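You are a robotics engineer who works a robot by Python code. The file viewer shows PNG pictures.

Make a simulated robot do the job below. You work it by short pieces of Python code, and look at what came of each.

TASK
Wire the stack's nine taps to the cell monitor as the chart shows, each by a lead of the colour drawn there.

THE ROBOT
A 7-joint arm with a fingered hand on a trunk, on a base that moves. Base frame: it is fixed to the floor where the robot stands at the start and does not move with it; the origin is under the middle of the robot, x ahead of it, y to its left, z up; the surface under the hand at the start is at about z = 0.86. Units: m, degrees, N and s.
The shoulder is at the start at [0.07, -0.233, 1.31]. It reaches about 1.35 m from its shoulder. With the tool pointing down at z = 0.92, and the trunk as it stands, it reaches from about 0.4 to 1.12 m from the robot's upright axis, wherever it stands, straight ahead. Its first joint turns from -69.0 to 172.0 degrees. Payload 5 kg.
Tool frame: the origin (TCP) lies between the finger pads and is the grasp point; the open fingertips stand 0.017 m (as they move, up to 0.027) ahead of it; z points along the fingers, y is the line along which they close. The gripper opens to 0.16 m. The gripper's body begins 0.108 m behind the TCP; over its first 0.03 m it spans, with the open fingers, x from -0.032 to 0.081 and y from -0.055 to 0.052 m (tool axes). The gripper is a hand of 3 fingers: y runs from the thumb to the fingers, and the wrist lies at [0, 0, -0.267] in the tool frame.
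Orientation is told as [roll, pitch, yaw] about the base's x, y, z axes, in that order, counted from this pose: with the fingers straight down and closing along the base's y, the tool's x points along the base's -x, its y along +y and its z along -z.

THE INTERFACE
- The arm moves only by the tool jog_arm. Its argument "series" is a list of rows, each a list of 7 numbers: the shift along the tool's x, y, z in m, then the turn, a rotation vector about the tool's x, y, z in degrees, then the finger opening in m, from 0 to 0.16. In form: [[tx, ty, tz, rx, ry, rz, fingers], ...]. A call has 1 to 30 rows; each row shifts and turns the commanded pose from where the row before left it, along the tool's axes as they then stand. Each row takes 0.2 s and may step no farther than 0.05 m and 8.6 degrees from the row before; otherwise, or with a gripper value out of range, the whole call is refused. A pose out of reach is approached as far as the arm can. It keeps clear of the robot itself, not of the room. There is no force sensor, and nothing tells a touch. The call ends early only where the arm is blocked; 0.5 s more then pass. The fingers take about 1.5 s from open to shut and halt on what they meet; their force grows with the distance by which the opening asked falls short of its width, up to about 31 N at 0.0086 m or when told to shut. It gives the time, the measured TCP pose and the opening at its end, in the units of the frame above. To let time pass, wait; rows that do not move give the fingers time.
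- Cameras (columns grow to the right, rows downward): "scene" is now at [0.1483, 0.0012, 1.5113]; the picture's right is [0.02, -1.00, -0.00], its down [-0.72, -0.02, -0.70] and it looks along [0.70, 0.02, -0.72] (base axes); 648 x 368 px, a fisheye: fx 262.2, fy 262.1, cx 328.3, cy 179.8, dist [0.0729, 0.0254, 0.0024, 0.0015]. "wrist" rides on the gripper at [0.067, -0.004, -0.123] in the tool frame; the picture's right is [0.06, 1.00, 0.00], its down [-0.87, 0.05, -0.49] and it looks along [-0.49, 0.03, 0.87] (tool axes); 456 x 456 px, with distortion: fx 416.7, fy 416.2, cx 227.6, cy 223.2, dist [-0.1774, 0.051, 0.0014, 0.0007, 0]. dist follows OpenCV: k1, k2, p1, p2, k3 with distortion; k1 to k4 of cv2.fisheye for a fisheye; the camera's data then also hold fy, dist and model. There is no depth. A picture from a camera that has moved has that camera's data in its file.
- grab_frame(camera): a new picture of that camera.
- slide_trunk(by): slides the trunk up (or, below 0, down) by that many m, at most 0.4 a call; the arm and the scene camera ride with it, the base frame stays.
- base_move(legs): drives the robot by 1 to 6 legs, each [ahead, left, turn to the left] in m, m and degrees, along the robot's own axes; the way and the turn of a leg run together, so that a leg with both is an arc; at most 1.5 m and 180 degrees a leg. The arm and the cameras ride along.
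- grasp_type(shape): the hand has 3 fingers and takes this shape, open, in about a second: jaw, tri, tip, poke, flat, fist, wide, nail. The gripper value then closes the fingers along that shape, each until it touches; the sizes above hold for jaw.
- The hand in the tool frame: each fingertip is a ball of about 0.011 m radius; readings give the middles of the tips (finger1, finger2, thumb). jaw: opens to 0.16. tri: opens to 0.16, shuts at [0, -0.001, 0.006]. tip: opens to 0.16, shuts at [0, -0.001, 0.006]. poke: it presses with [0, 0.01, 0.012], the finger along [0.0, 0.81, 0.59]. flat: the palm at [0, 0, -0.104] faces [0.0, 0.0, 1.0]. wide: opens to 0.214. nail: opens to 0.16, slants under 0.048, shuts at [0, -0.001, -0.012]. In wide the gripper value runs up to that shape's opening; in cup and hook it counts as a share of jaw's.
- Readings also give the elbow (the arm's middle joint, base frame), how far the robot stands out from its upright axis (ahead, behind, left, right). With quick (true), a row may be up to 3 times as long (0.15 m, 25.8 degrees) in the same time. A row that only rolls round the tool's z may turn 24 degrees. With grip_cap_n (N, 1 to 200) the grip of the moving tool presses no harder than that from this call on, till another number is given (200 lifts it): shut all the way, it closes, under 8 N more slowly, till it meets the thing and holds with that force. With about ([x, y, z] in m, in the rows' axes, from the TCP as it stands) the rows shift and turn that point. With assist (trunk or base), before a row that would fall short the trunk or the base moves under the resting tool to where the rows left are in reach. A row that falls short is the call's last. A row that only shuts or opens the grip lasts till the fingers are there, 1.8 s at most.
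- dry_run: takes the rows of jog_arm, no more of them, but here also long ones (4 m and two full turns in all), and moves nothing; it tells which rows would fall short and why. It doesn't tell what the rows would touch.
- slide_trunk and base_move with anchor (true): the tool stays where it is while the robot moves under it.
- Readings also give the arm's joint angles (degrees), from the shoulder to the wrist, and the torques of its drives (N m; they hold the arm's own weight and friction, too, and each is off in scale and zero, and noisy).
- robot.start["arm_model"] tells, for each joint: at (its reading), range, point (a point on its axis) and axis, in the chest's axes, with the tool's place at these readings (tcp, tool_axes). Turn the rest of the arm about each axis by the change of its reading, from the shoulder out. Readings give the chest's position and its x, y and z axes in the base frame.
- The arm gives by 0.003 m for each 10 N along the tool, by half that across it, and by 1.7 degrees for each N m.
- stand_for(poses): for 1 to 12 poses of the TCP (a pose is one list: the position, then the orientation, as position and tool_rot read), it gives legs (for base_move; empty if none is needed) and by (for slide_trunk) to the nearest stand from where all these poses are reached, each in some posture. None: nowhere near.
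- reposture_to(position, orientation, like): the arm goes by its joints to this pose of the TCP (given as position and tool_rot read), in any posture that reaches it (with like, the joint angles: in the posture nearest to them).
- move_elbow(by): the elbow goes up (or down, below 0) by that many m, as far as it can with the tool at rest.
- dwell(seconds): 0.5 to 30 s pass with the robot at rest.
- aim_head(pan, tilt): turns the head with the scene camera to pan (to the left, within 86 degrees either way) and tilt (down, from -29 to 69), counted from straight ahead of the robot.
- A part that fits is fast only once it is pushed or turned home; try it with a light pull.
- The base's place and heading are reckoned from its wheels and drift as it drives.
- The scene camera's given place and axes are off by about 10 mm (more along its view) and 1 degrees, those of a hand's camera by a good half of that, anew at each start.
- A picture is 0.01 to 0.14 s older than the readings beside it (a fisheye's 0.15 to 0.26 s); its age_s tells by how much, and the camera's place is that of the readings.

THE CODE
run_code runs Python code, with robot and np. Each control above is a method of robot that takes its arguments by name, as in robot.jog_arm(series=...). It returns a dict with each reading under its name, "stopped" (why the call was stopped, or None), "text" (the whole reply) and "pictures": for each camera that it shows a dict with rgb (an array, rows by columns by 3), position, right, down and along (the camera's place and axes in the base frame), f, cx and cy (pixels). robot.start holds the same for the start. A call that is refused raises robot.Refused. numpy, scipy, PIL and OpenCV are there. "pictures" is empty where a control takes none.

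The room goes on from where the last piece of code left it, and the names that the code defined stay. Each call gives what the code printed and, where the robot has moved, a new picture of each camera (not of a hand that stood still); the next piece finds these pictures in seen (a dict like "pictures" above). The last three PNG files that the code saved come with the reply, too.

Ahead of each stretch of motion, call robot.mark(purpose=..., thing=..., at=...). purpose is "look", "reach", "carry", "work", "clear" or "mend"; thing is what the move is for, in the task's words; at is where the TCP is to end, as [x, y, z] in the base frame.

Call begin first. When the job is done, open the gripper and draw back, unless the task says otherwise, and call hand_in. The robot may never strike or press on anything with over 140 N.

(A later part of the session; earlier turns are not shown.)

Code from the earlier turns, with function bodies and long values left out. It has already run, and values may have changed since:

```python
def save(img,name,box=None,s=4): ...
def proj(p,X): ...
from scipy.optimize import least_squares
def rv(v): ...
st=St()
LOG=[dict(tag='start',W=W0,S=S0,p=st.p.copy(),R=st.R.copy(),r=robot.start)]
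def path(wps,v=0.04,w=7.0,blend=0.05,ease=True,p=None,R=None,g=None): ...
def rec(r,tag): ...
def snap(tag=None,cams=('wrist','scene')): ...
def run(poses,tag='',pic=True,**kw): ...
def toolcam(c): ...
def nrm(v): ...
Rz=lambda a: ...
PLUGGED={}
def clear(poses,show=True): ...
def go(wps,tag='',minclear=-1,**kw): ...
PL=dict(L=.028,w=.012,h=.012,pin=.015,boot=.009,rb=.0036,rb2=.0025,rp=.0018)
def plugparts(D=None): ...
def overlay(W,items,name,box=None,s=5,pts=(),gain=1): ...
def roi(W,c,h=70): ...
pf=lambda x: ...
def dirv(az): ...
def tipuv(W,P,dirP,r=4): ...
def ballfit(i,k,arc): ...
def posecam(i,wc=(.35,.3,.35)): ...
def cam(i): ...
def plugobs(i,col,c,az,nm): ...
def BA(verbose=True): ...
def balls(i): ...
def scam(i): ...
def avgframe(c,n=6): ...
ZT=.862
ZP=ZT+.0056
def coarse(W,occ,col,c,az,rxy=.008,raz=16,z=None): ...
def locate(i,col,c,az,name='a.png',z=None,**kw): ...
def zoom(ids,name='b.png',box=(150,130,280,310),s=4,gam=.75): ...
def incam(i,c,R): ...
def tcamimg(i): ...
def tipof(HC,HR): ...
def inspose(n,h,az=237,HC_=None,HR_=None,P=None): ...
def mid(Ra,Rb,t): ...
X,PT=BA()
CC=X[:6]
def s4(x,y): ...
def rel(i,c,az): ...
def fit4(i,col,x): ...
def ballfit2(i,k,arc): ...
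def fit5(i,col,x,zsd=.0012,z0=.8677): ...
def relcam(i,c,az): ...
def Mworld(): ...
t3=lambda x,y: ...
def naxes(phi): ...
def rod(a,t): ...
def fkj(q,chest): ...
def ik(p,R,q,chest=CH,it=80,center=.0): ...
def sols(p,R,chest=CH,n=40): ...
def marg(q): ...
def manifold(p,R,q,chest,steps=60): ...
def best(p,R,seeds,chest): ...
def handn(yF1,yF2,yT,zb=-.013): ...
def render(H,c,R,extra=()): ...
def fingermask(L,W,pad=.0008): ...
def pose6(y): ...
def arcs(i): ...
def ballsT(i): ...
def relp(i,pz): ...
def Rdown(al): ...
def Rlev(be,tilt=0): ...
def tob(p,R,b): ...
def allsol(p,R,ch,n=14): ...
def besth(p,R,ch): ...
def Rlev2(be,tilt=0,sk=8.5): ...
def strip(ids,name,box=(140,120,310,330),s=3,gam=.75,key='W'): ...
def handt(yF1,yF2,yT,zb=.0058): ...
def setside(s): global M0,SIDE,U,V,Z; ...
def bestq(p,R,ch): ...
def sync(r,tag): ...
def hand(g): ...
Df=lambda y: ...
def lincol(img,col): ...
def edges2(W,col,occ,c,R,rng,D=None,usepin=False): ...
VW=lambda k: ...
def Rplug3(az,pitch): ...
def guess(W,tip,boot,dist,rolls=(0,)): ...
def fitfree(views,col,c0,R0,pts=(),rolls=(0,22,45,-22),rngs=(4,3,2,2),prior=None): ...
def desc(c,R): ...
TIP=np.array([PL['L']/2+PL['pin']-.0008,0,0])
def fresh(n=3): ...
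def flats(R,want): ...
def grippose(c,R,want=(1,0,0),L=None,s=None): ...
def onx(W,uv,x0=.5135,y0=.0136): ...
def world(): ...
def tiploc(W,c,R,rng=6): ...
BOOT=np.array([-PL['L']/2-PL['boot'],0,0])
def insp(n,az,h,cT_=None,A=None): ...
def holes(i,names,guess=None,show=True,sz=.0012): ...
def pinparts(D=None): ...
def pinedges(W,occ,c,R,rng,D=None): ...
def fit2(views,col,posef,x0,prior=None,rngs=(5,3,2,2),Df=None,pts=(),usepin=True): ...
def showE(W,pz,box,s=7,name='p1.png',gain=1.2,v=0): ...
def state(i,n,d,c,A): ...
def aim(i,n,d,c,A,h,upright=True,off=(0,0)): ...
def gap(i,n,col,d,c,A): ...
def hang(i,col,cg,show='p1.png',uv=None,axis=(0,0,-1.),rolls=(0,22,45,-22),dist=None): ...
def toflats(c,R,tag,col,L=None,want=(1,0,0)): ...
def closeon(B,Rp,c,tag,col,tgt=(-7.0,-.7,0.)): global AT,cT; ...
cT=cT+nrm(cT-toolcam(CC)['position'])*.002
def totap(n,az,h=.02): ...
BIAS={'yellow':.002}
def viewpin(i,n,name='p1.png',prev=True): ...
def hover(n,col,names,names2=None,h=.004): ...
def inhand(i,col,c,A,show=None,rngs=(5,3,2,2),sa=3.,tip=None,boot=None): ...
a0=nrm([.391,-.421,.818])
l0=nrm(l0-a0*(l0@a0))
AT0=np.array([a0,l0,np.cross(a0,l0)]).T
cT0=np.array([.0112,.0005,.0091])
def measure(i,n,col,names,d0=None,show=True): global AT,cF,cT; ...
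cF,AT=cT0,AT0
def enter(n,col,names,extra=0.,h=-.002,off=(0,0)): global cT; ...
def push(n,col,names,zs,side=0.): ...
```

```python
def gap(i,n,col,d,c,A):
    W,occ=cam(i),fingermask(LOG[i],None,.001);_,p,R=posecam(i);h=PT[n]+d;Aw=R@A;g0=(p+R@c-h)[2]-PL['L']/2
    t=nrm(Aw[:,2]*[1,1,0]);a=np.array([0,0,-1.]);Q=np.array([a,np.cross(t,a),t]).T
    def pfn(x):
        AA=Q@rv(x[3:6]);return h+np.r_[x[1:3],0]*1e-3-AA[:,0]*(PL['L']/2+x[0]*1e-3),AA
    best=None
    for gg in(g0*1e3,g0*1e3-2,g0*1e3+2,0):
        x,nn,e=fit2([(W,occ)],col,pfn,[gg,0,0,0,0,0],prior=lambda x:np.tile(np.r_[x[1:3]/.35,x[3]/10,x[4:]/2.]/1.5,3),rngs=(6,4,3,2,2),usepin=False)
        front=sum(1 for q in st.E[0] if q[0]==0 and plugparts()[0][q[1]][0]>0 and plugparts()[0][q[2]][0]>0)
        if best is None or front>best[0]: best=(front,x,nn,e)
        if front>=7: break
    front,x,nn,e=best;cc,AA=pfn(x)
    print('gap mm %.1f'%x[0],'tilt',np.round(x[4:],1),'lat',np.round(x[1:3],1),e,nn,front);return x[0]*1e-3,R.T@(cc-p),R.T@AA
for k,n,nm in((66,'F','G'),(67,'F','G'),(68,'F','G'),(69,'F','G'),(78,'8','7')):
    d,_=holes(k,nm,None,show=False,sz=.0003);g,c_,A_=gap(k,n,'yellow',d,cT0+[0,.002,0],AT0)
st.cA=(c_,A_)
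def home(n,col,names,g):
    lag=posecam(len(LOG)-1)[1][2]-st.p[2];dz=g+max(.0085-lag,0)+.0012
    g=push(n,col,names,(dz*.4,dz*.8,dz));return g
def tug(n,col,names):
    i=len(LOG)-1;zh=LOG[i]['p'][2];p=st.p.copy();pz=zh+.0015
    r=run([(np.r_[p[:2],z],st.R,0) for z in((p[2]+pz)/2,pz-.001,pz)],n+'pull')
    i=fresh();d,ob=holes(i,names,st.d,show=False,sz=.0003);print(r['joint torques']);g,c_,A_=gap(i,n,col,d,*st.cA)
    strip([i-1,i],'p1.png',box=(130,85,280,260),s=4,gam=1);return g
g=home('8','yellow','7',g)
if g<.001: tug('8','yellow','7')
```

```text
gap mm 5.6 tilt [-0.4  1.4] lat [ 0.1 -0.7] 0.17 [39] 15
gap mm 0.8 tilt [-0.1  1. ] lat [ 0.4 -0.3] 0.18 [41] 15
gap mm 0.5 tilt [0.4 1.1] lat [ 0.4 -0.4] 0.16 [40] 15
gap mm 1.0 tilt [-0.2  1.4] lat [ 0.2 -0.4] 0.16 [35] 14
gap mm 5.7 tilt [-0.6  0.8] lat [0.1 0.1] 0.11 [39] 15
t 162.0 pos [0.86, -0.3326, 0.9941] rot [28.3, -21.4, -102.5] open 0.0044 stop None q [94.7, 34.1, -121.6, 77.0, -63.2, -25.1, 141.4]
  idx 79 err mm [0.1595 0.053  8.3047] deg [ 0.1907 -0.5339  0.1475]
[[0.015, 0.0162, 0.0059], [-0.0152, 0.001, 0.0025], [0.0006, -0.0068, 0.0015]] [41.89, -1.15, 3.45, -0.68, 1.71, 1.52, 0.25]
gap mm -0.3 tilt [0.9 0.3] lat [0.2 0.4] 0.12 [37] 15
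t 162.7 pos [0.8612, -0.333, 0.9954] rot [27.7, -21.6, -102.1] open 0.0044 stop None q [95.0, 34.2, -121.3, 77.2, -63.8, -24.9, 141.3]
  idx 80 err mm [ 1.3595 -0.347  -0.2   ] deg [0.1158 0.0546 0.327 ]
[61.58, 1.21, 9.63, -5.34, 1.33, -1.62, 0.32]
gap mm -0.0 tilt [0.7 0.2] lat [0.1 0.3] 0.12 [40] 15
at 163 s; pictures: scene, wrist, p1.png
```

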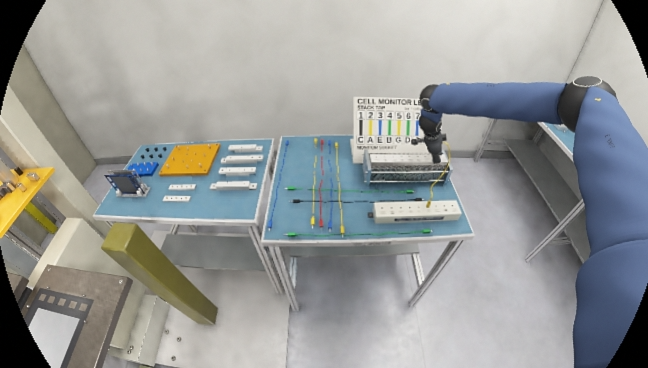

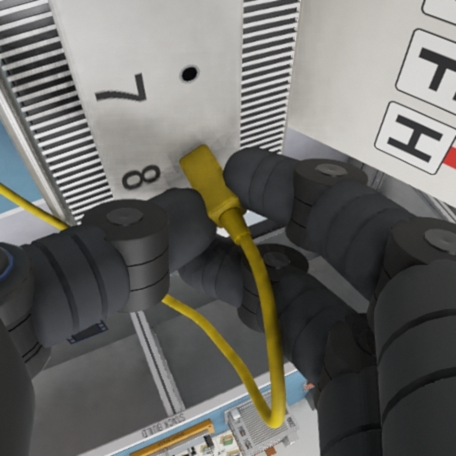

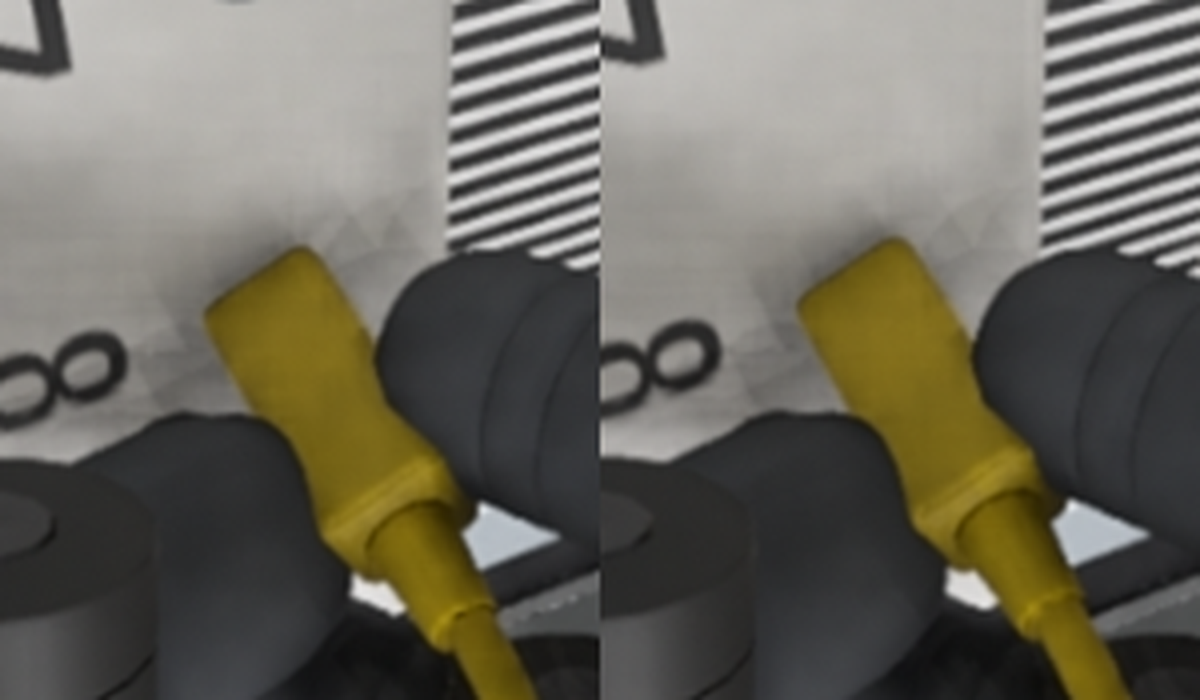

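```python
def letgo(n,az,nxt,tag,g2=.02,**kw):
    """open a little in place, slide off along the fingers, then flow on through the waypoints nxt"""
    p=st.p-[0,0,.0007];R=st.R
    robot.mark(purpose="clear",thing="the plug in %s %s"%('tap' if n.isdigit() else 'socket',n),at=list(p-R[:,2]*.05+R[:,0]*.015))
    ps=[(p,R,.012)]+path([(p-R[:,2]*.012+R[:,0]*.004+[0,0,.002],R,.018),(p-R[:,2]*.05+R[:,0]*.015+[0,0,.008],R,g2)],v=.018,p=p,g=.012,blend=.008)
    clear(ps);run(ps,tag,pic=nxt is None);PLUGGED[n]=az
letgo('8',295,None,'8rel')
i=len(LOG)-1;save(LOG[i]['S']['rgb'],'p2.png',(330,90,490,250),5)
```

```text
rows 6 clear: {'stack': (np.float64(7.9), 0, 3), 'strip': (np.float64(-2.1), 0, 3)}
t 164.7 pos [0.8466, -0.298, 1.0385] rot [28.0, -21.6, -102.3] open 0.0195 stop None q [97.6, 33.7, -119.9, 81.9, -69.0, -25.1, 146.1]
  idx 81 err mm [2.9826 0.0445 0.0463] deg [ 0.0562 -0.218   0.2377]
at 165 s; pictures: scene, wrist, p2.png
```

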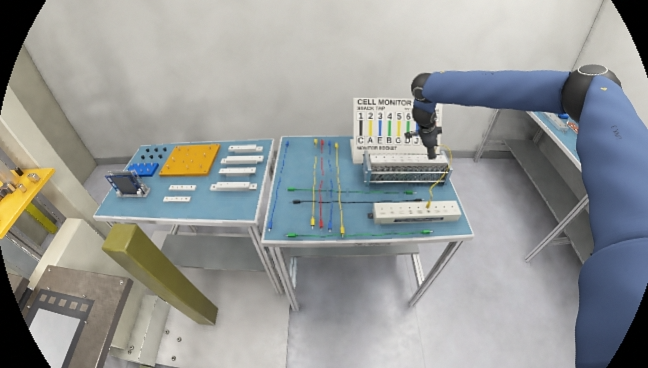

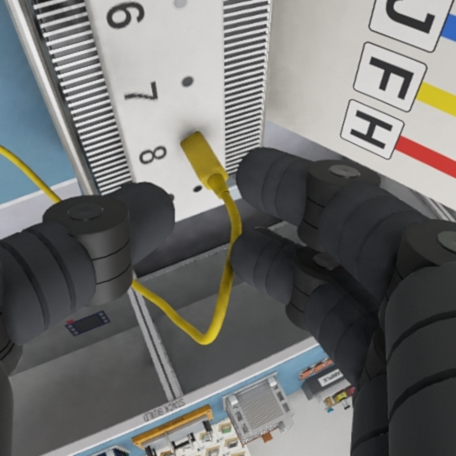

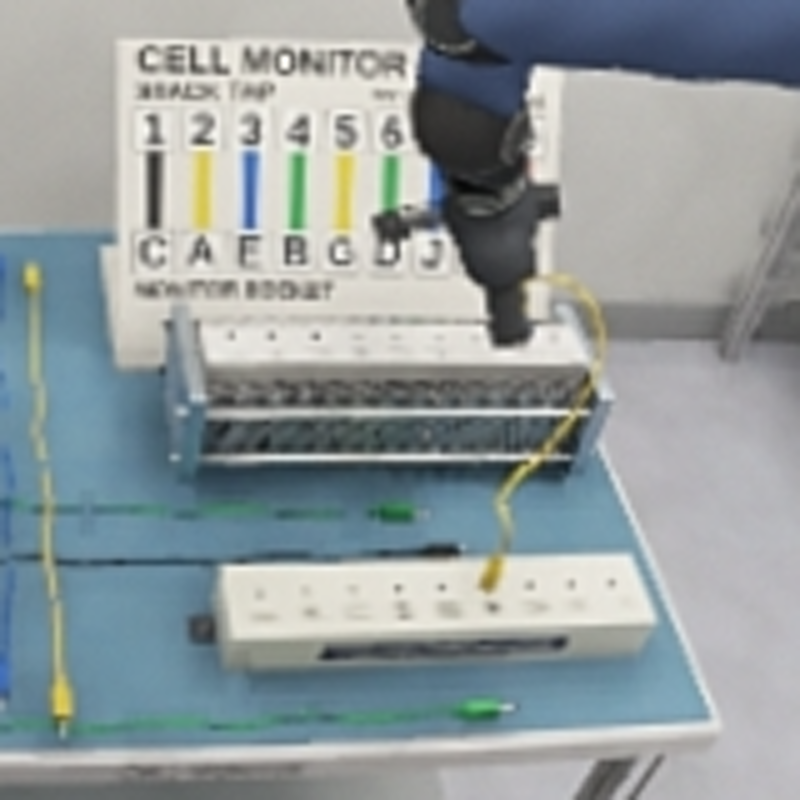

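```python
def flat(i,col,c,az,show='p1.png'):
    W,occ=VW(i);b=coarse(W,occ,col,c,az,rxy=.01);p2=lambda y:(np.array([y[0],y[1],ZP]),Rz(y[2]))
    x,n,e=fit2([(W,occ)],col,p2,b[1:],rngs=(5,3,2,2));y,n2,e2=fit2([(W,occ)],col,pose6,[x[0],x[1],ZP,x[2],0,0],rngs=(3,2,2))
    print('flat',x,n,e,'score %.2f'%b[0],'| free',y,e2)
    if show: overlay(W,[p2(x)],show,roi(W,p2(x)[0],75),4)
    return x,y
robot.mark(purpose="reach",thing="the blue lead's near plug",at=[0.581,0.107,0.878])
R=Rdown(178)
r=go([((.76,-.17,1.07),mid(st.R,R,.35),.019),((.60,.08,.97),R,.019),((.578,.107,.91),R,.019)],'b1pre',v=.04,w=7,blend=.04)
i=fresh();x,y=flat(i,'blue',[.5808,.1072],178)
```

```text
rows 17 clear: {'table': (np.float64(31.6), 16, 1)}
t 170.1 pos [0.5804, 0.1035, 0.9098] rot [0.2, 0.2, -1.9] open 0.0187 stop None q [92.8, 16.3, -120.0, 98.2, -60.8, -1.4, 82.8]
  idx 82 err mm [ 2.4 -3.5 -0.2] deg [0.2067 0.1931 0.0997]
flat [  0.5798   0.1062 178.0094] [122] 0.35 score 0.91 | free [  0.5785   0.1062   0.8712 177.7581  11.5508   1.4578] 0.15
at 170 s; pictures: scene, wrist, p1.png
```

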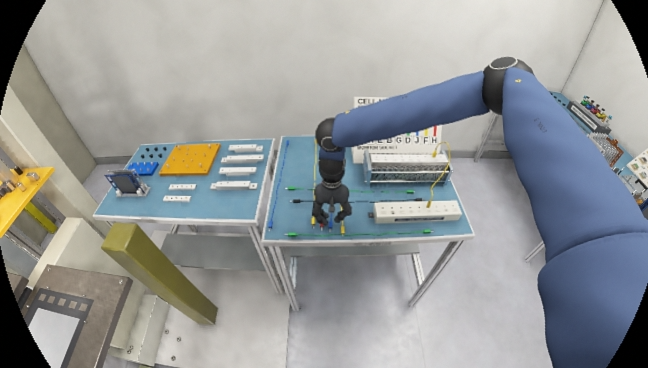

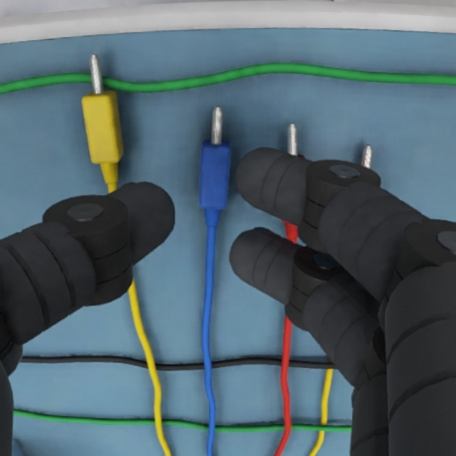

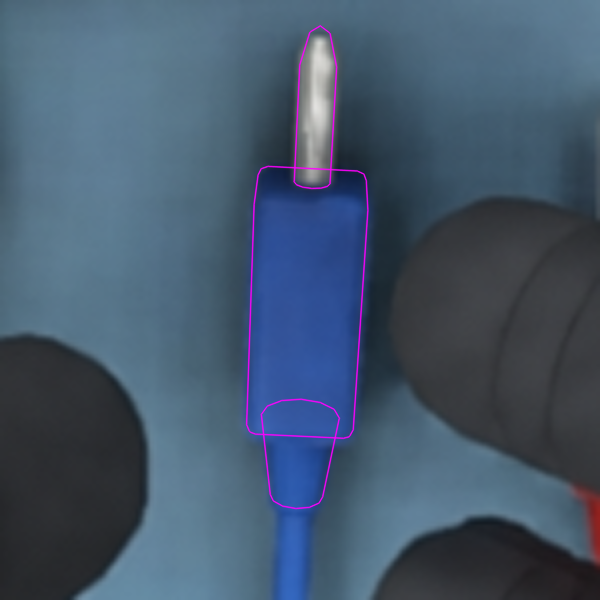

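```python
OB=[(82,'blue','flat',[.5798,.1062,178]),(82,'yellow','flat',[.5608,.0625,183]),(26,'yellow','flat',[.5883,.0281,187]),(6,'yellow','flat',[.6155,.0725,184]),(51,'blue','flat',[.5808,.1072,178]),(51,'yellow','flat',[.5602,.0625,183])]
HV=[]
for k in(59,60,71,72):
    c_,R_=hang(k,'yellow',np.array([.483,.011,.747]) if k<70 else np.array([.503,-.238,.615]),None,rolls=(0,));HV.append((k,c_,R_))
keys=['L','w','pin','boot','rb','rb2','rp'];D=dict(PL)
for it in range(4):
    items=[]
    for k,col,_,x0 in OB:
        p2=lambda y:(np.array([y[0],y[1],ZT+D['w']/2+y[3]*1e-3]),Rz(y[2]))
        x,n,e=fit2([VW(k)],col,p2,list(x0)+[0],prior=lambda y:[y[3]/.25],rngs=(6,3,2),Df=lambda y:D);items.append((cam(k),st.E[0],lambda y,D_:(np.array([y[0],y[1],ZT+D_['w']/2+y[3]*1e-3]),Rz(y[2])),x,lambda y:[y[3]/.25]))
    for k,c_,R_ in HV:
        pfn=lambda x,D_=None,c_=c_,R_=R_:(c_+x[:3]*1e-3,R_@rv(x[3:6]))
        x,n,e=fit2([VW(k)],'yellow',pfn,np.zeros(6),rngs=(3,2),Df=lambda y:D,prior=lambda x:x[3:]/3);items.append((cam(k),st.E[0],pfn,x,lambda x:x[3:]/3))
    def rs(v):
        D_=dict(zip(keys,v[:7]*1e-3));D_['h']=D_['w'];body,_,boot=plugparts(D_);pp=(body,boot,pinparts(D_));o=[];j=7
        for W_,e,pfn,x,pr in items:
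            y_=v[j:j+len(x)];j+=len(x);c,R=pfn(y_,D_);P=np.array([pp[k][i]*(1-t)+pp[k][jj]*t for k,i,jj,t,_,_ in e])
            o+=list(((proj(W_,P@R.T+c)-np.array([a[5] for a in e]))*np.array([a[4] for a in e])).sum(1)/.35)+list(pr(y_))
        return np.r_[o,(v[3]-9.8)/.1]
    s=least_squares(rs,np.r_[[D[k]*1e3 for k in keys],np.concatenate([a[3] for a in items])],loss='cauchy',x_scale='jac')
    D=dict(zip(keys,s.x[:7]*1e-3));D['h']=D['w'];print(np.round(s.x[:7],2),np.median(np.abs(s.fun))*.5,np.round(s.x[10:31:4],1))
DN=D
for k,col,_,x0 in OB: print(k,col,fit2([VW(k)],col,pose6,[x0[0],x0[1],ZP,x0[2],0,0],rngs=(6,3,2,2),Df=lambda y:DN))
```

```text
(0.18, [97]) c [0.483  0.0107 0.7465] droop 86.8 az 201.8 left [ 0.18  0.98 -0.03]
   (0.18, [97]) c [0.483  0.0107 0.7465] droop 86.8 az 201.6 left [ 0.18  0.98 -0.03]
   (0.18, [128]) c [0.4817 0.011  0.7471] droop 85.9 az 190.7 left [ 0.15  0.99 -0.02]
   (0.18, [128]) c [0.4817 0.011  0.7471] droop 85.9 az 190.4 left [ 0.15  0.99 -0.02]
   (0.13, [72]) c [ 0.5027 -0.2387  0.6154] droop 87.7 az 274.1 left [ 0.06  1.   -0.04]
   (0.13, [72]) c [ 0.5029 -0.2388  0.6152] droop 87.7 az 273.1 left [ 0.06  1.   -0.04]
   (0.18, [120]) c [ 0.5034 -0.2377  0.6141] droop 87.2 az 217.3 left [ 0.03  1.   -0.03]
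   (0.18, [119]) c [ 0.5035 -0.2377  0.614 ] droop 87.2 az 217.2 left [ 0.03  1.   -0.03]
[26.55 11.35 15.16  9.8   3.94  2.74  1.3 ] 0.19253825446886627 [ 0.1 -0.  -0.9  0.1 -0.  -3.8]
[26.64 11.35 15.08  9.8   3.93  2.72  1.07] 0.18714418802648186 [ 0.1  0.  -0.7 -0.1  0.1 -2.8]
[26.66 11.34 15.13  9.8   3.94  2.72  1.05] 0.1851141983960734 [ 0.1  0.  -0.7 -0.1  0.1 -2.7]
[26.68 11.34 15.13  9.8   3.94  2.71  1.04] 0.1820087337865501 [ 0.1  0.  -0.7 -0.1  0.1 -2.6]
82 blue (array([  0.5795,   0.1062,   0.8692, 177.4773,   4.7511,   0.4113]), [121], 0.2)
82 yellow (array([  0.5603,   0.0614,   0.8673, 182.6744,   0.3417,  -0.7621]), [139], 0.12)
26 yellow (array([  0.5868,   0.0281,   0.8669, 186.8123,  -0.0793,  -0.035 ]), [72], 0.12)
6 yellow (array([  0.6157,   0.0726,   0.8686, 183.3931,  -1.6585,  -1.264 ]), [97], 0.14)
51 blue (array([  0.5789,   0.1055,   0.8711, 178.7523,   3.4307,  -1.9973]), [86], 0.25)
51 yellow (array([  0.5601,   0.0623,   0.8686, 183.1379,   1.4261,  -4.7647]), [98], 0.21)
at 170 s; pictures: none, as the robot has not moved
```

```python
def down3(x,tag,zt=.0158,g=.018,side=0.,fwd=0.):
    i=len(LOG)-1;R=Rdown(x[2]);err=posecam(i)[1]-st.p
    p=np.array([x[0],x[1],ZT+zt])+R[:,1]*(.0005+side)+R[:,0]*fwd-err*[1,1,.5]
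    r=go([(p+[0,0,.012],R,g),(p,R,g)],tag,v=.011,w=5,blend=.004);i=fresh();print(r['fingertips'],'ball heights',np.round((balls(i)[:,2]-ZT)*1e3,1))
    return i
i=down3([.5797,.1062,178],'b1down',side=-.001)
x,y=flat(i,'blue',x,178,None);print(np.round(relp(i,(np.array([x[0],x[1],ZP]),Rz(x[2]))),1),np.round(ballsT(i)*1e3,1))
strip([i],'p1.png',box=(120,110,330,330),s=4)
```

```text
rows 4 clear: {'table': (np.float64(-0.7), 3, 1)}
t 171.4 pos [0.5793, 0.1073, 0.8794] rot [0.3, 0.2, -1.9] open 0.0185 stop None q [90.3, 15.6, -120.5, 96.4, -59.7, -3.0, 81.8]
  idx 83 err mm [ 2.1337 -2.0037  1.6737] deg [0.3066 0.1897 0.0995]
[[0.0156, 0.0202, 0.0071], [-0.0153, 0.0172, 0.0055], [0.0008, -0.021, 0.0047]] ball heights [ 9.8 11.3 12.1]
flat [  0.8429  -0.2488 162.    ] [0] nan score 0.00 | free [  0.8429  -0.2488   0.8676 162.       0.       0.    ] nan
[[ 381.5 -272.     4.8]
 [ 351.8 -277.2    1.8]
 [ 355.8 -236.8    6.1]] [[ 15.   19.5   6.5]
 [-15.   16.2   9.4]
 [  0.  -21.4   5.1]]
at 172 s; pictures: scene, wrist, p1.png
```

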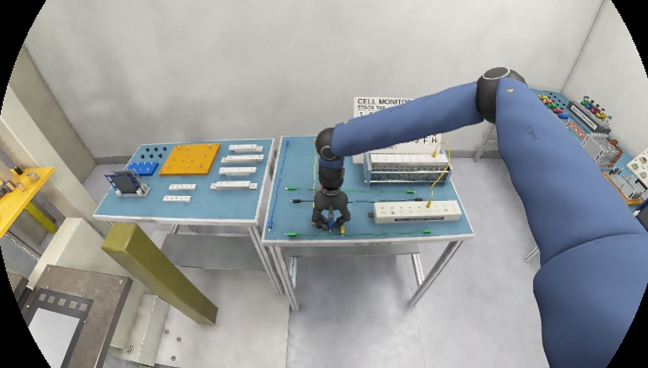

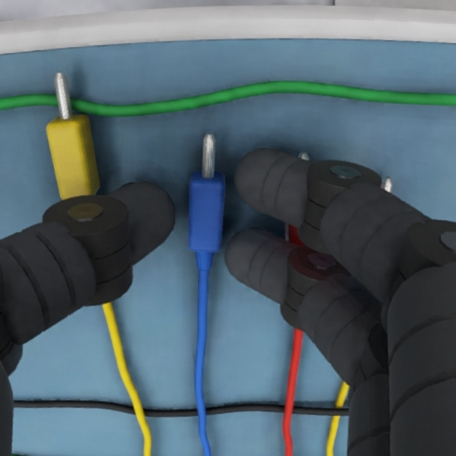

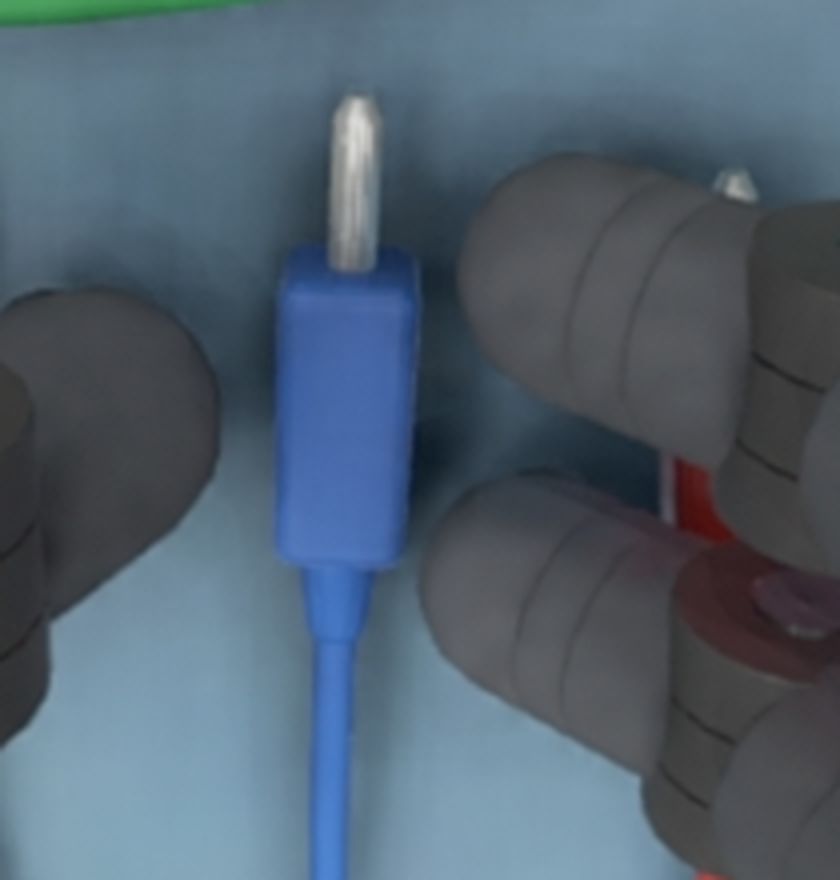

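```python
def flat(i,col,c,az,show='p1.png',rxy=.01):
    W,occ=VW(i);b=coarse(W,occ,col,c,az,rxy=rxy);p2=lambda y:(np.array([y[0],y[1],ZP]),Rz(y[2]));Df=lambda y:dict(DN,rp=.0018)
    x,n,e=fit2([(W,occ)],col,p2,b[1:],rngs=(5,3,2,2),Df=Df);y,n2,e2=fit2([(W,occ)],col,pf,[x[0],x[1],ZP,x[2]],rngs=(3,2,2),Df=Df)
    print('flat',x,n,e,'score %.2f'%b[0],'| free z',y,e2)
    if show: overlay(W,[p2(x)],show,roi(W,p2(x)[0],75),4)
    return x,y
xb,yb=flat(83,'blue',[.5797,.1062],178,None)
B=np.array(LOG[83]['r']['fingertips'])
for pz in((np.array([xb[0],xb[1],ZP]),Rz(xb[2])),pf(yb)):
    cc,A=incam(83,*pz);print(np.round((B-cc)@A*1e3,1).tolist())
print(LOG[82]['r']['joint torques'],LOG[83]['r']['joint torques'])
```

```text
flat [  0.5793   0.1082 178.2467] [138] 0.24 score 0.85 | free z [  0.5795   0.1082   0.8672 178.279 ] 0.23
[[16.4, -19.8, 4.2], [-14.5, -16.7, 5.7], [1.7, 21.5, 6.5]]
[[16.6, -19.8, 4.6], [-14.3, -16.6, 6.1], [1.9, 21.5, 6.9]]
[54.96, 1.8, 10.21, 0.08, 1.23, -0.56, 0.05] [55.4, 3.62, 7.56, -1.6, 1.69, -0.19, 0.04]
at 172 s; pictures: none, as the robot has not moved
```

```python
p=st.p+[.0012,0,-.0005];R=st.R
r=run([(p,R,0.)]*3,'b1close',grip_cap_n=5);print(r['fingertips'],r['opening'])
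i=fresh();strip([i-1,i],'p1.png',box=(120,110,330,330),s=3)
```

```text
t 173.1 pos [0.581, 0.1075, 0.8786] rot [-0.2, 0.3, -2.0] open 0.0074 stop None q [90.3, 15.4, -120.5, 96.0, -60.0, -2.8, 81.8]
  idx 84 err mm [ 2.6337 -1.8037  1.3737] deg [-0.1894  0.3068  0.0005]
[[0.0151, 0.0141, 0.0056], [-0.0149, 0.0132, 0.0065], [-0.0004, -0.0169, 0.0044]] 0.0074
at 173 s; pictures: scene, wrist, p1.png
```

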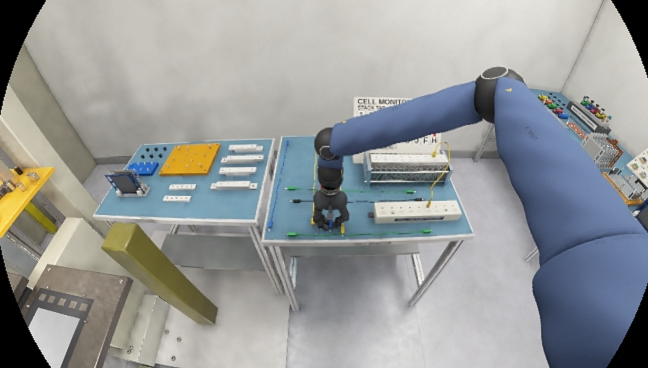

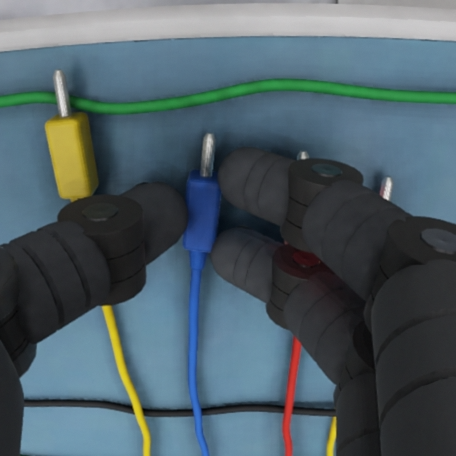

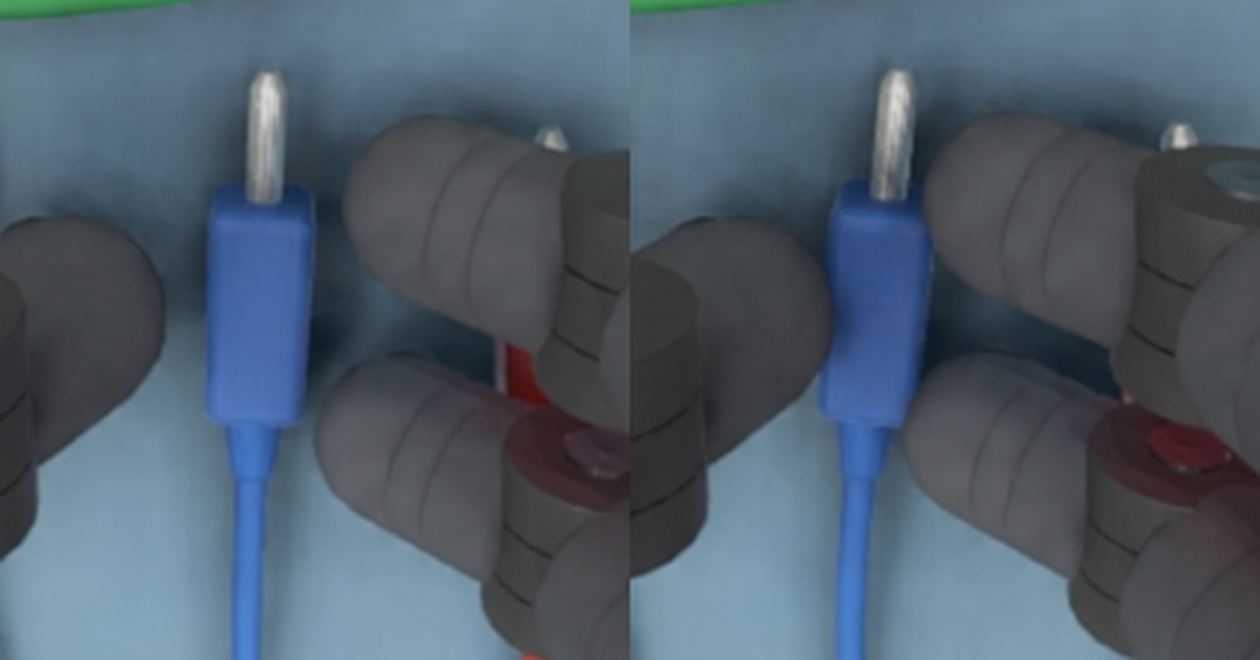

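```python
def drawout(col,y=None,mids=(),x1=.385,az=180):
    p=st.p.copy();y=p[1] if y is None else y;xe=x1-(y-.1)*.05
    robot.mark(purpose="carry",thing="the %s plug, over the table's edge to take it there by its flats"%col,at=[xe,y,.815])
    r=go([(p+[0,0,.008],None,None),(p+st.R[:,0]*.008+[0,0,.02],None,None)]+list(mids)+[((xe+.11,y,.897),Rplug3(az,-2),None),((xe+.015,y,.865),Rplug3(az,-16),None),((xe,y,.815),Rplug3(az,-28),None)],'out',v=.022,w=6,blend=.012)
    print(r['fingertips'],r['opening']);i=len(LOG)-1
    r=run([(st.p,st.R,.038)],'rel',grip_cap_n=200,pic=False);r=robot.dwell(seconds=1.0);rec(r,'settle');snap();j=fresh()
    strip([i,j],'p2.png',box=(100,60,330,330),s=2.5);return np.array([xe+.10,y,.725])
cg=drawout('blue')
cH,RH=hang(len(LOG)-1,'blue',cg)
```

```text
rows 13 clear: {'table': (np.float64(8.7), 0, 1)}
t 176.2 pos [0.3853, 0.1067, 0.815] rot [0.1, -28.1, 0.4] open 0.0066 stop None q [81.5, 4.2, -133.7, 121.1, -70.5, -54.4, 121.8]
  idx 85 err mm [ 0.7652 -2.6037  0.    ] deg [ 0.0886 -0.0997  0.447 ]
[[0.0149, 0.015, 0.0062], [-0.0149, 0.0132, 0.0065], [0.0002, -0.0161, 0.0056]] 0.0066
t 177.5 pos [0.3855, 0.1066, 0.8148] rot [0.0, -28.1, 0.4] open 0.038 stop None q [81.5, 4.1, -133.7, 121.1, -70.7, -54.3, 121.9]
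  idx 86 err mm [ 0.9652 -2.7037 -0.2   ] deg [ 0.0003 -0.1     0.4   ]
   (0.13, [66]) c [0.4717 0.1035 0.7262] droop 87.2 az 174.1 left [-0.1   1.    0.01]
   (0.13, [66]) c [0.4719 0.1035 0.7259] droop 87.4 az 173.6 left [-0.1   1.    0.01]
   (0.13, [66]) c [0.4715 0.1036 0.7261] droop 87.5 az 172.5 left [-0.1   0.99  0.01]
at 180 s; pictures: scene, wrist, p2.png, p1.png
```

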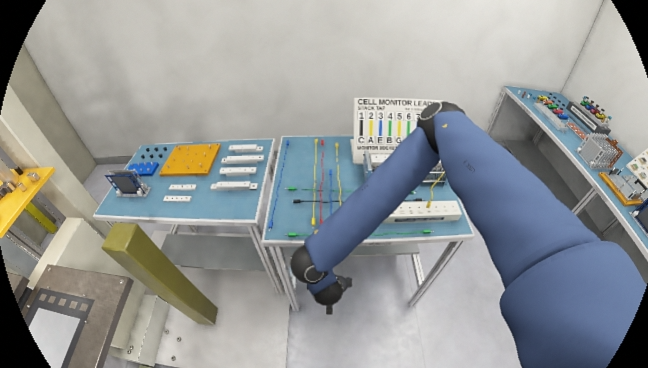

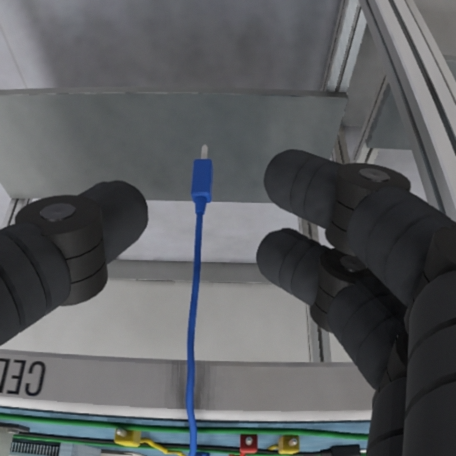

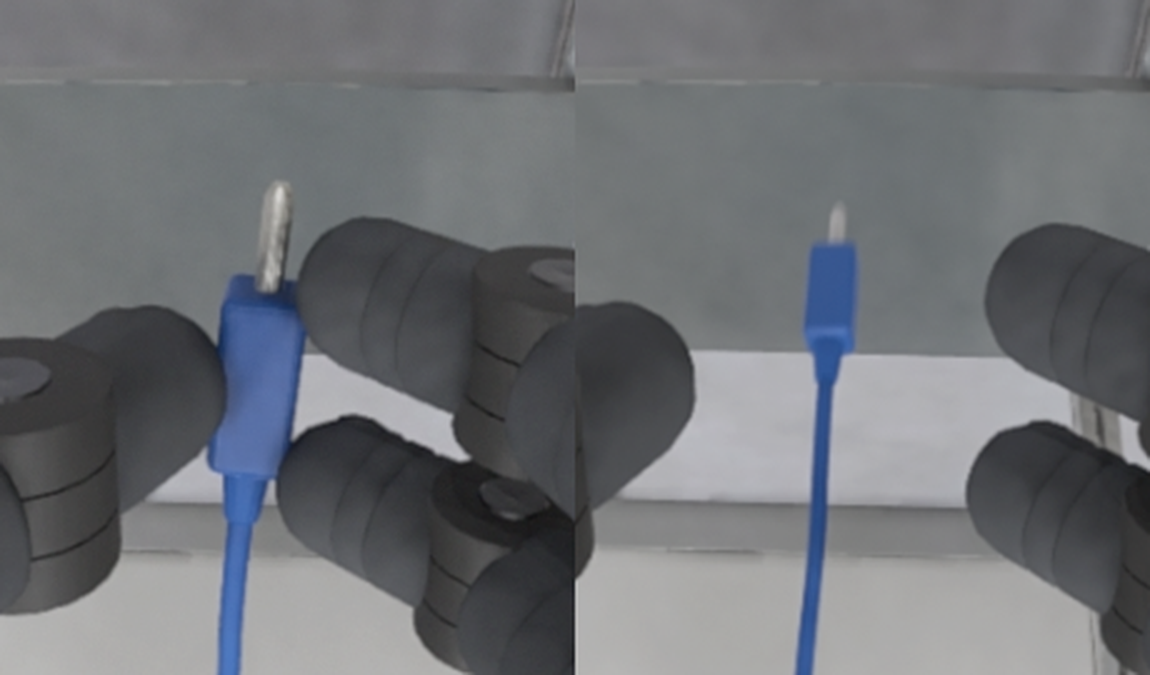

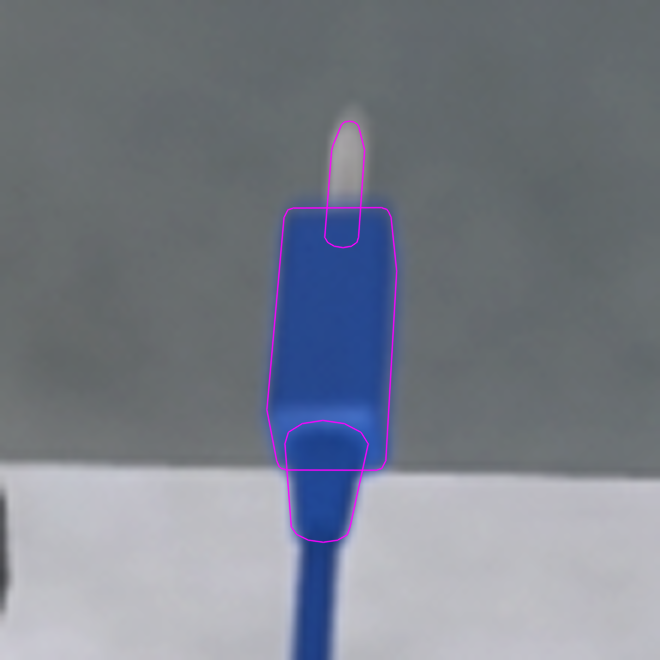

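```python
i=fresh();cH,RH=hang(i,'blue',cH,None,rolls=(0,))
robot.mark(purpose="reach",thing="the blue plug, hanging at the edge",at=list(grippose(cH,RH)[0]))
c1,R1,B=toflats(cH,RH,'b1at','blue')
```

```text
(0.16, [66]) c [0.4739 0.1033 0.7256] droop 87.0 az 175.1 left [-0.1   0.99  0.01]
   (0.16, [65]) c [0.4744 0.1032 0.7252] droop 86.9 az 175.1 left [-0.1   0.99  0.01]
rows 9 clear: {'table': (np.float64(22.2), 8, 2)}
t 182.2 pos [0.4765, 0.0972, 0.74] rot [18.2, -26.7, -25.1] open 0.0268 stop None q [70.7, 22.4, -125.8, 110.1, -34.5, -60.4, 89.8]
  idx 88 err mm [-1.168  -2.2137 -0.4964] deg [-0.1681  0.2601  0.3282]
(0.21, [127]) c [0.4753 0.1034 0.7239] droop 86.4 az 176.0 left [-0.14  0.99  0.01]
[[-10.9, 22.3, 1.7], [-5.9, -26.6, -7.0]]
at 182 s; pictures: scene, wrist, p1.png
```

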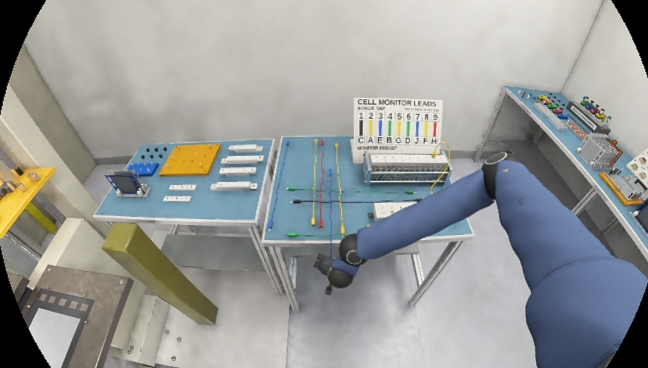

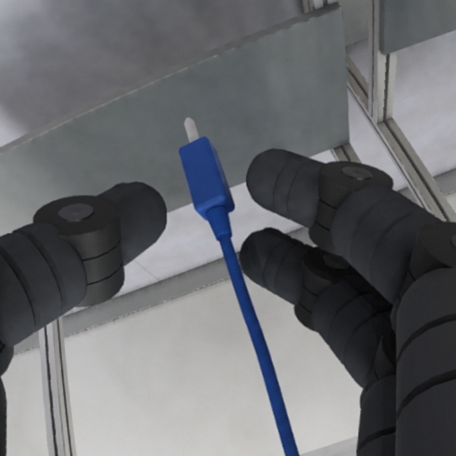

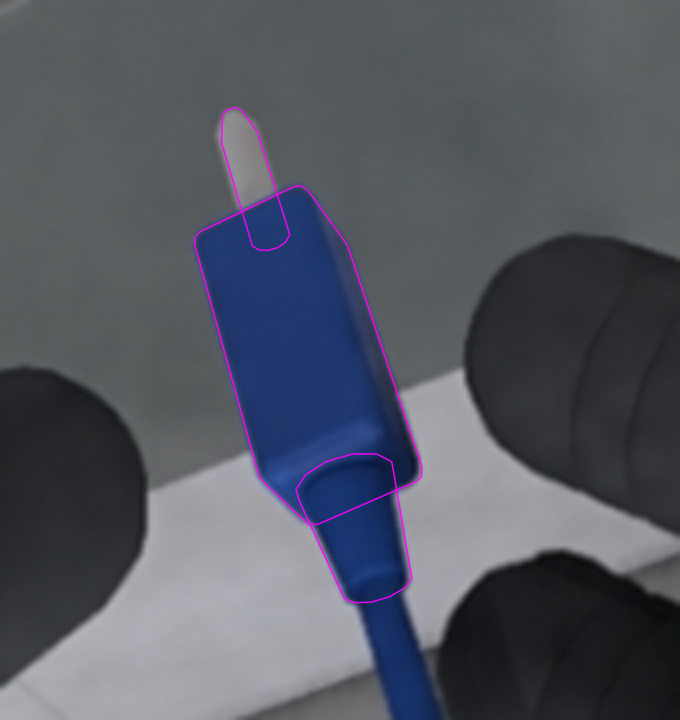

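```python
def closeon(B,Rp,c,tag,col,tgt=(-7.0,-.7,0.)):
    global cT,AT,cF
    dm=np.array(tgt)-(B[0]+B[2])/2;p=st.p+Rp@dm*1e-3;print('shift',np.round(dm,1))
    r=run([(p,st.R,st.g),(p,st.R,0.),(p,st.R,0.)],tag,grip_cap_n=200);print(r['fingertips'])
    i=fresh();cF,AT=inhand(i,col,cT0,AT0,show='p1.png',rngs=(8,5,3,3,2,2));cT=cF+nrm(cF-toolcam(CC)['position'])*BIAS.get(col,.002)
closeon(B,R1,c1,'b1close','blue')
print('leg',onx(scam(len(LOG)-1),np.array([[447.,247],[457,247]]),.54))
```

```text
shift [1.4 1.5 2.6]
t 184.1 pos [0.479, 0.101, 0.7391] rot [18.3, -26.7, -25.1] open 0.0015 stop None q [70.6, 22.2, -125.7, 109.6, -34.4, -60.1, 89.6]
  idx 89 err mm [-0.9621 -0.2636  0.1239] deg [-0.0874  0.2219  0.3732]
[[0.0154, 0.0143, 0.0073], [-0.0151, 0.0006, 0.0027], [-0.0002, -0.0087, 0.0037]]
in hand 0.14 [69] [10.3  0.1 10.1] axis [ 0.381 -0.431  0.818] turn [ 4.6 -0.2 -0.8] tip [ 21.1 -12.2  33.3] balls [[-6.5, 13.9, -0.1], [-5.5, -14.1, 1.1]]
leg [[ 0.5603 -0.3875  0.7496]
 [ 0.5629 -0.4377  0.7428]]
at 184 s; pictures: scene, wrist, p1.png
```

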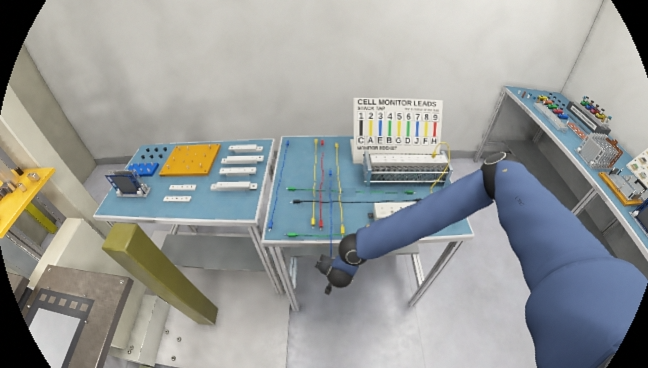

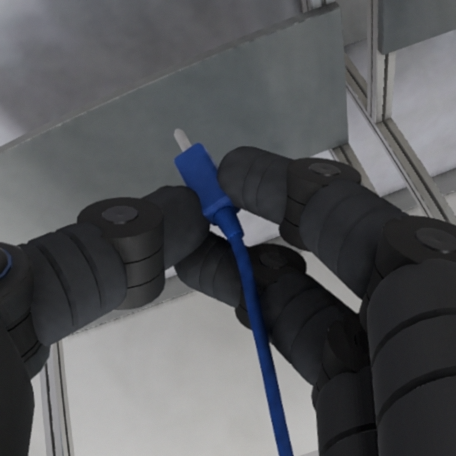

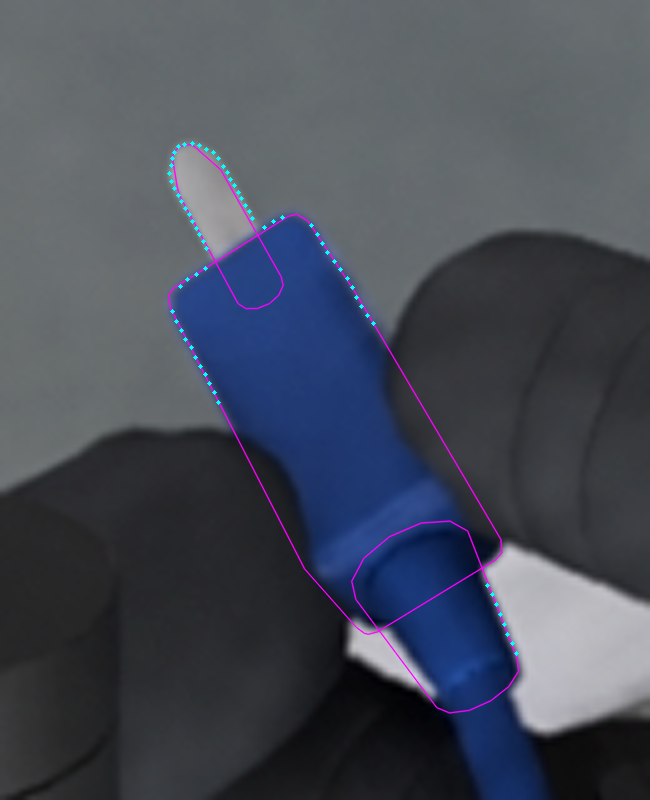

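```python
def tosock(n,col,az=65,h=.016,ycross=None,ylift=None):
    pI,RI=insp(n,az,h);p0=st.p.copy();Rv=Rdown(172);yl=p0[1]+.01 if ylift is None else ylift;yc=pI[1]+.02 if ycross is None else ycross
    robot.mark(purpose="carry",thing="the %s lead's plug to socket %s"%(col,n),at=list(pI))
    w=[(p0+[-.028,0,.03],None,None),((p0[0]-.03,yl,.95),mid(st.R,Rv,.35),None),((.455,yl,1.22),Rv,None),((.41,yl-.02,1.305),mid(Rv,RI,.25),None),((.405,yl*.6+yc*.4-.02,1.24),mid(Rv,RI,.5),None),((.46,yc,1.04),RI,None),(pI+[-.05,.003,.02],RI,None),(pI,RI,None)]
    r=go(w,'to'+n,v=.037,w=6,blend=.04);i=fresh()
    overlay(cam(i),[],'p1.png',None,2,pts=[PT[k] for k in 'ABCDEFGHJ']);save(LOG[i]['S']['rgb'],'p2.png',(270,120,490,300),4)
tosock('J','blue',ycross=-.335)
```

```text
rows 37 clear: {'mon': (np.float64(35.0), 36, 3), 'table': (np.float64(25.9), 2, 2)}
t 192.7 pos [0.6601, -0.3765, 0.9667] rot [28.0, -22.2, 29.5] open 0.0011 stop None q [92.0, 61.5, -119.5, 80.9, -44.3, 35.6, -7.9]
  idx 91 err mm [2.8024 0.224  2.6193] deg [0.0577 0.2445 0.12  ]
at 194 s; pictures: scene, wrist, p1.png, p2.png
```

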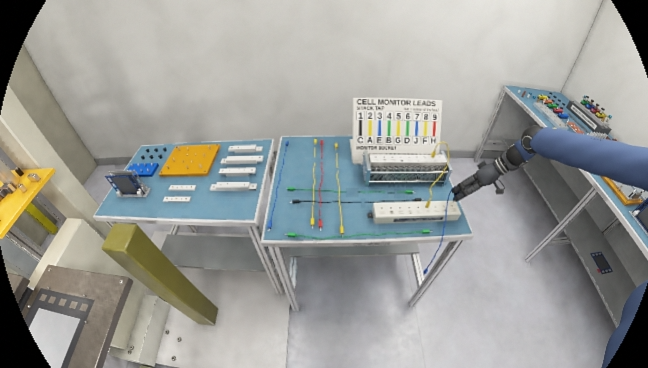

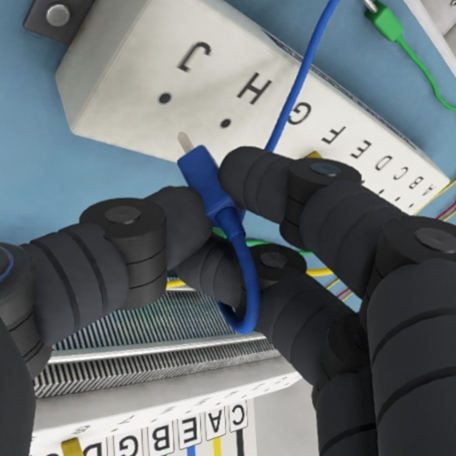

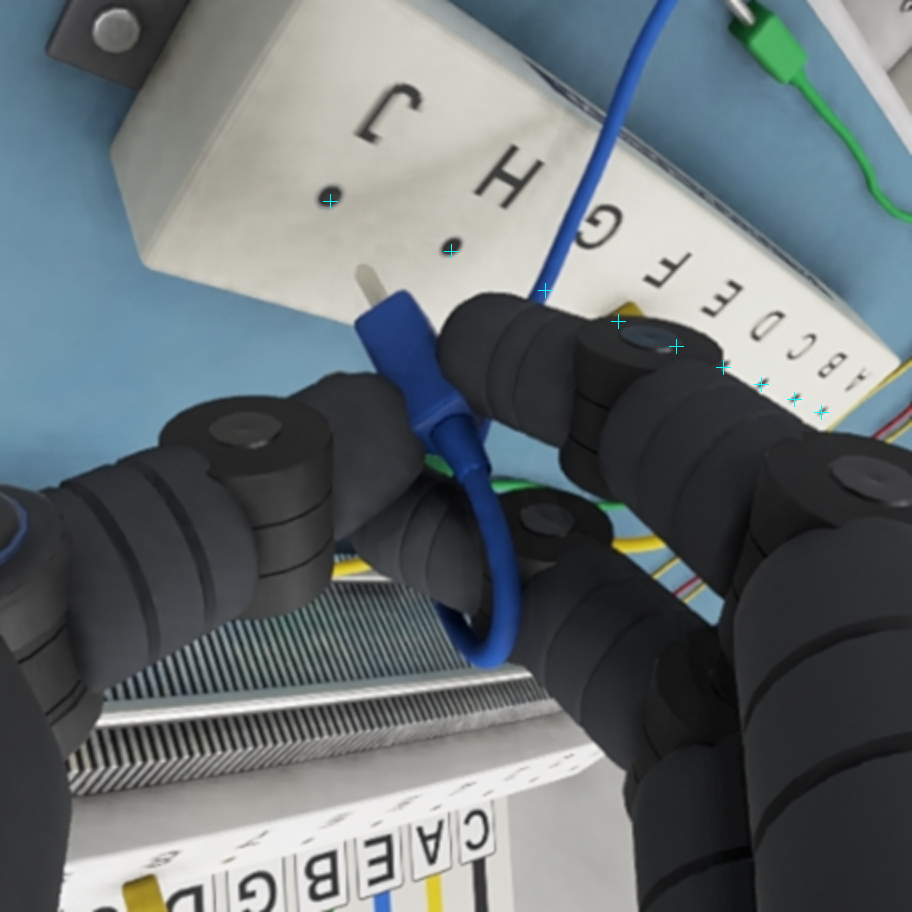

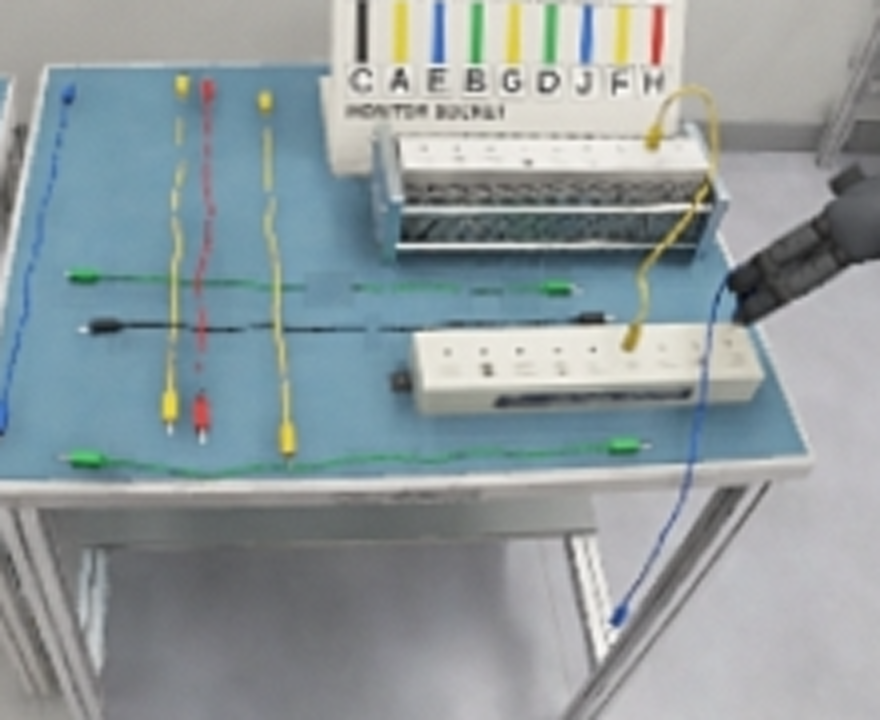

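```python
hover('J','blue','JH','J')
```

```text
J [164.4  97.8] area 96 contrast 128
   H [225.2 122.9] area 64 contrast 149
  offset mm [-0.8  -0.53 -0.42] res [[-0.1, 0.0], [0.1, -0.0]]
in hand 0.17 [52] [10.5  1.1  8.9] axis [ 0.342 -0.415  0.843] turn [-1.4 -2.8 -0.2] tip [ 20.1 -10.7  32.8] balls [[-5.2, 13.2, 0.9], [-4.0, -14.8, 1.4]]
tip-hole mm [ 2.7  1.9 18.6] tilt deg [1.1 2.4]
rows 3 clear: {'mon': (np.float64(20.5), 2, 3)}
t 195.8 pos [0.6574, -0.3766, 0.9504] rot [26.3, -20.1, 30.0] open 0.0011 stop None q [91.6, 60.6, -120.0, 81.0, -45.1, 33.4, -7.6]
  idx 92 err mm [2.0531 0.2234 0.9591] deg [ 0.0904  0.1741 -0.0038]
   J [175.3 130.7] area 103 contrast 114
  offset mm [-0.46 -0.88 -0.02] res [[0.0, 0.0]]
in hand 0.12 [64] [10.2  1.   9.5] axis [ 0.349 -0.413  0.841] turn [0.6 0.3 0.3] tip [ 20.1 -10.7  33.3] balls [[-5.5, 13.4, 0.3], [-4.5, -14.6, 1.1]]
tip-hole mm [-1.1  0.5  2.4] tilt deg [-0.3 -0.2]
at 196 s; pictures: scene, wrist, p1.png
```

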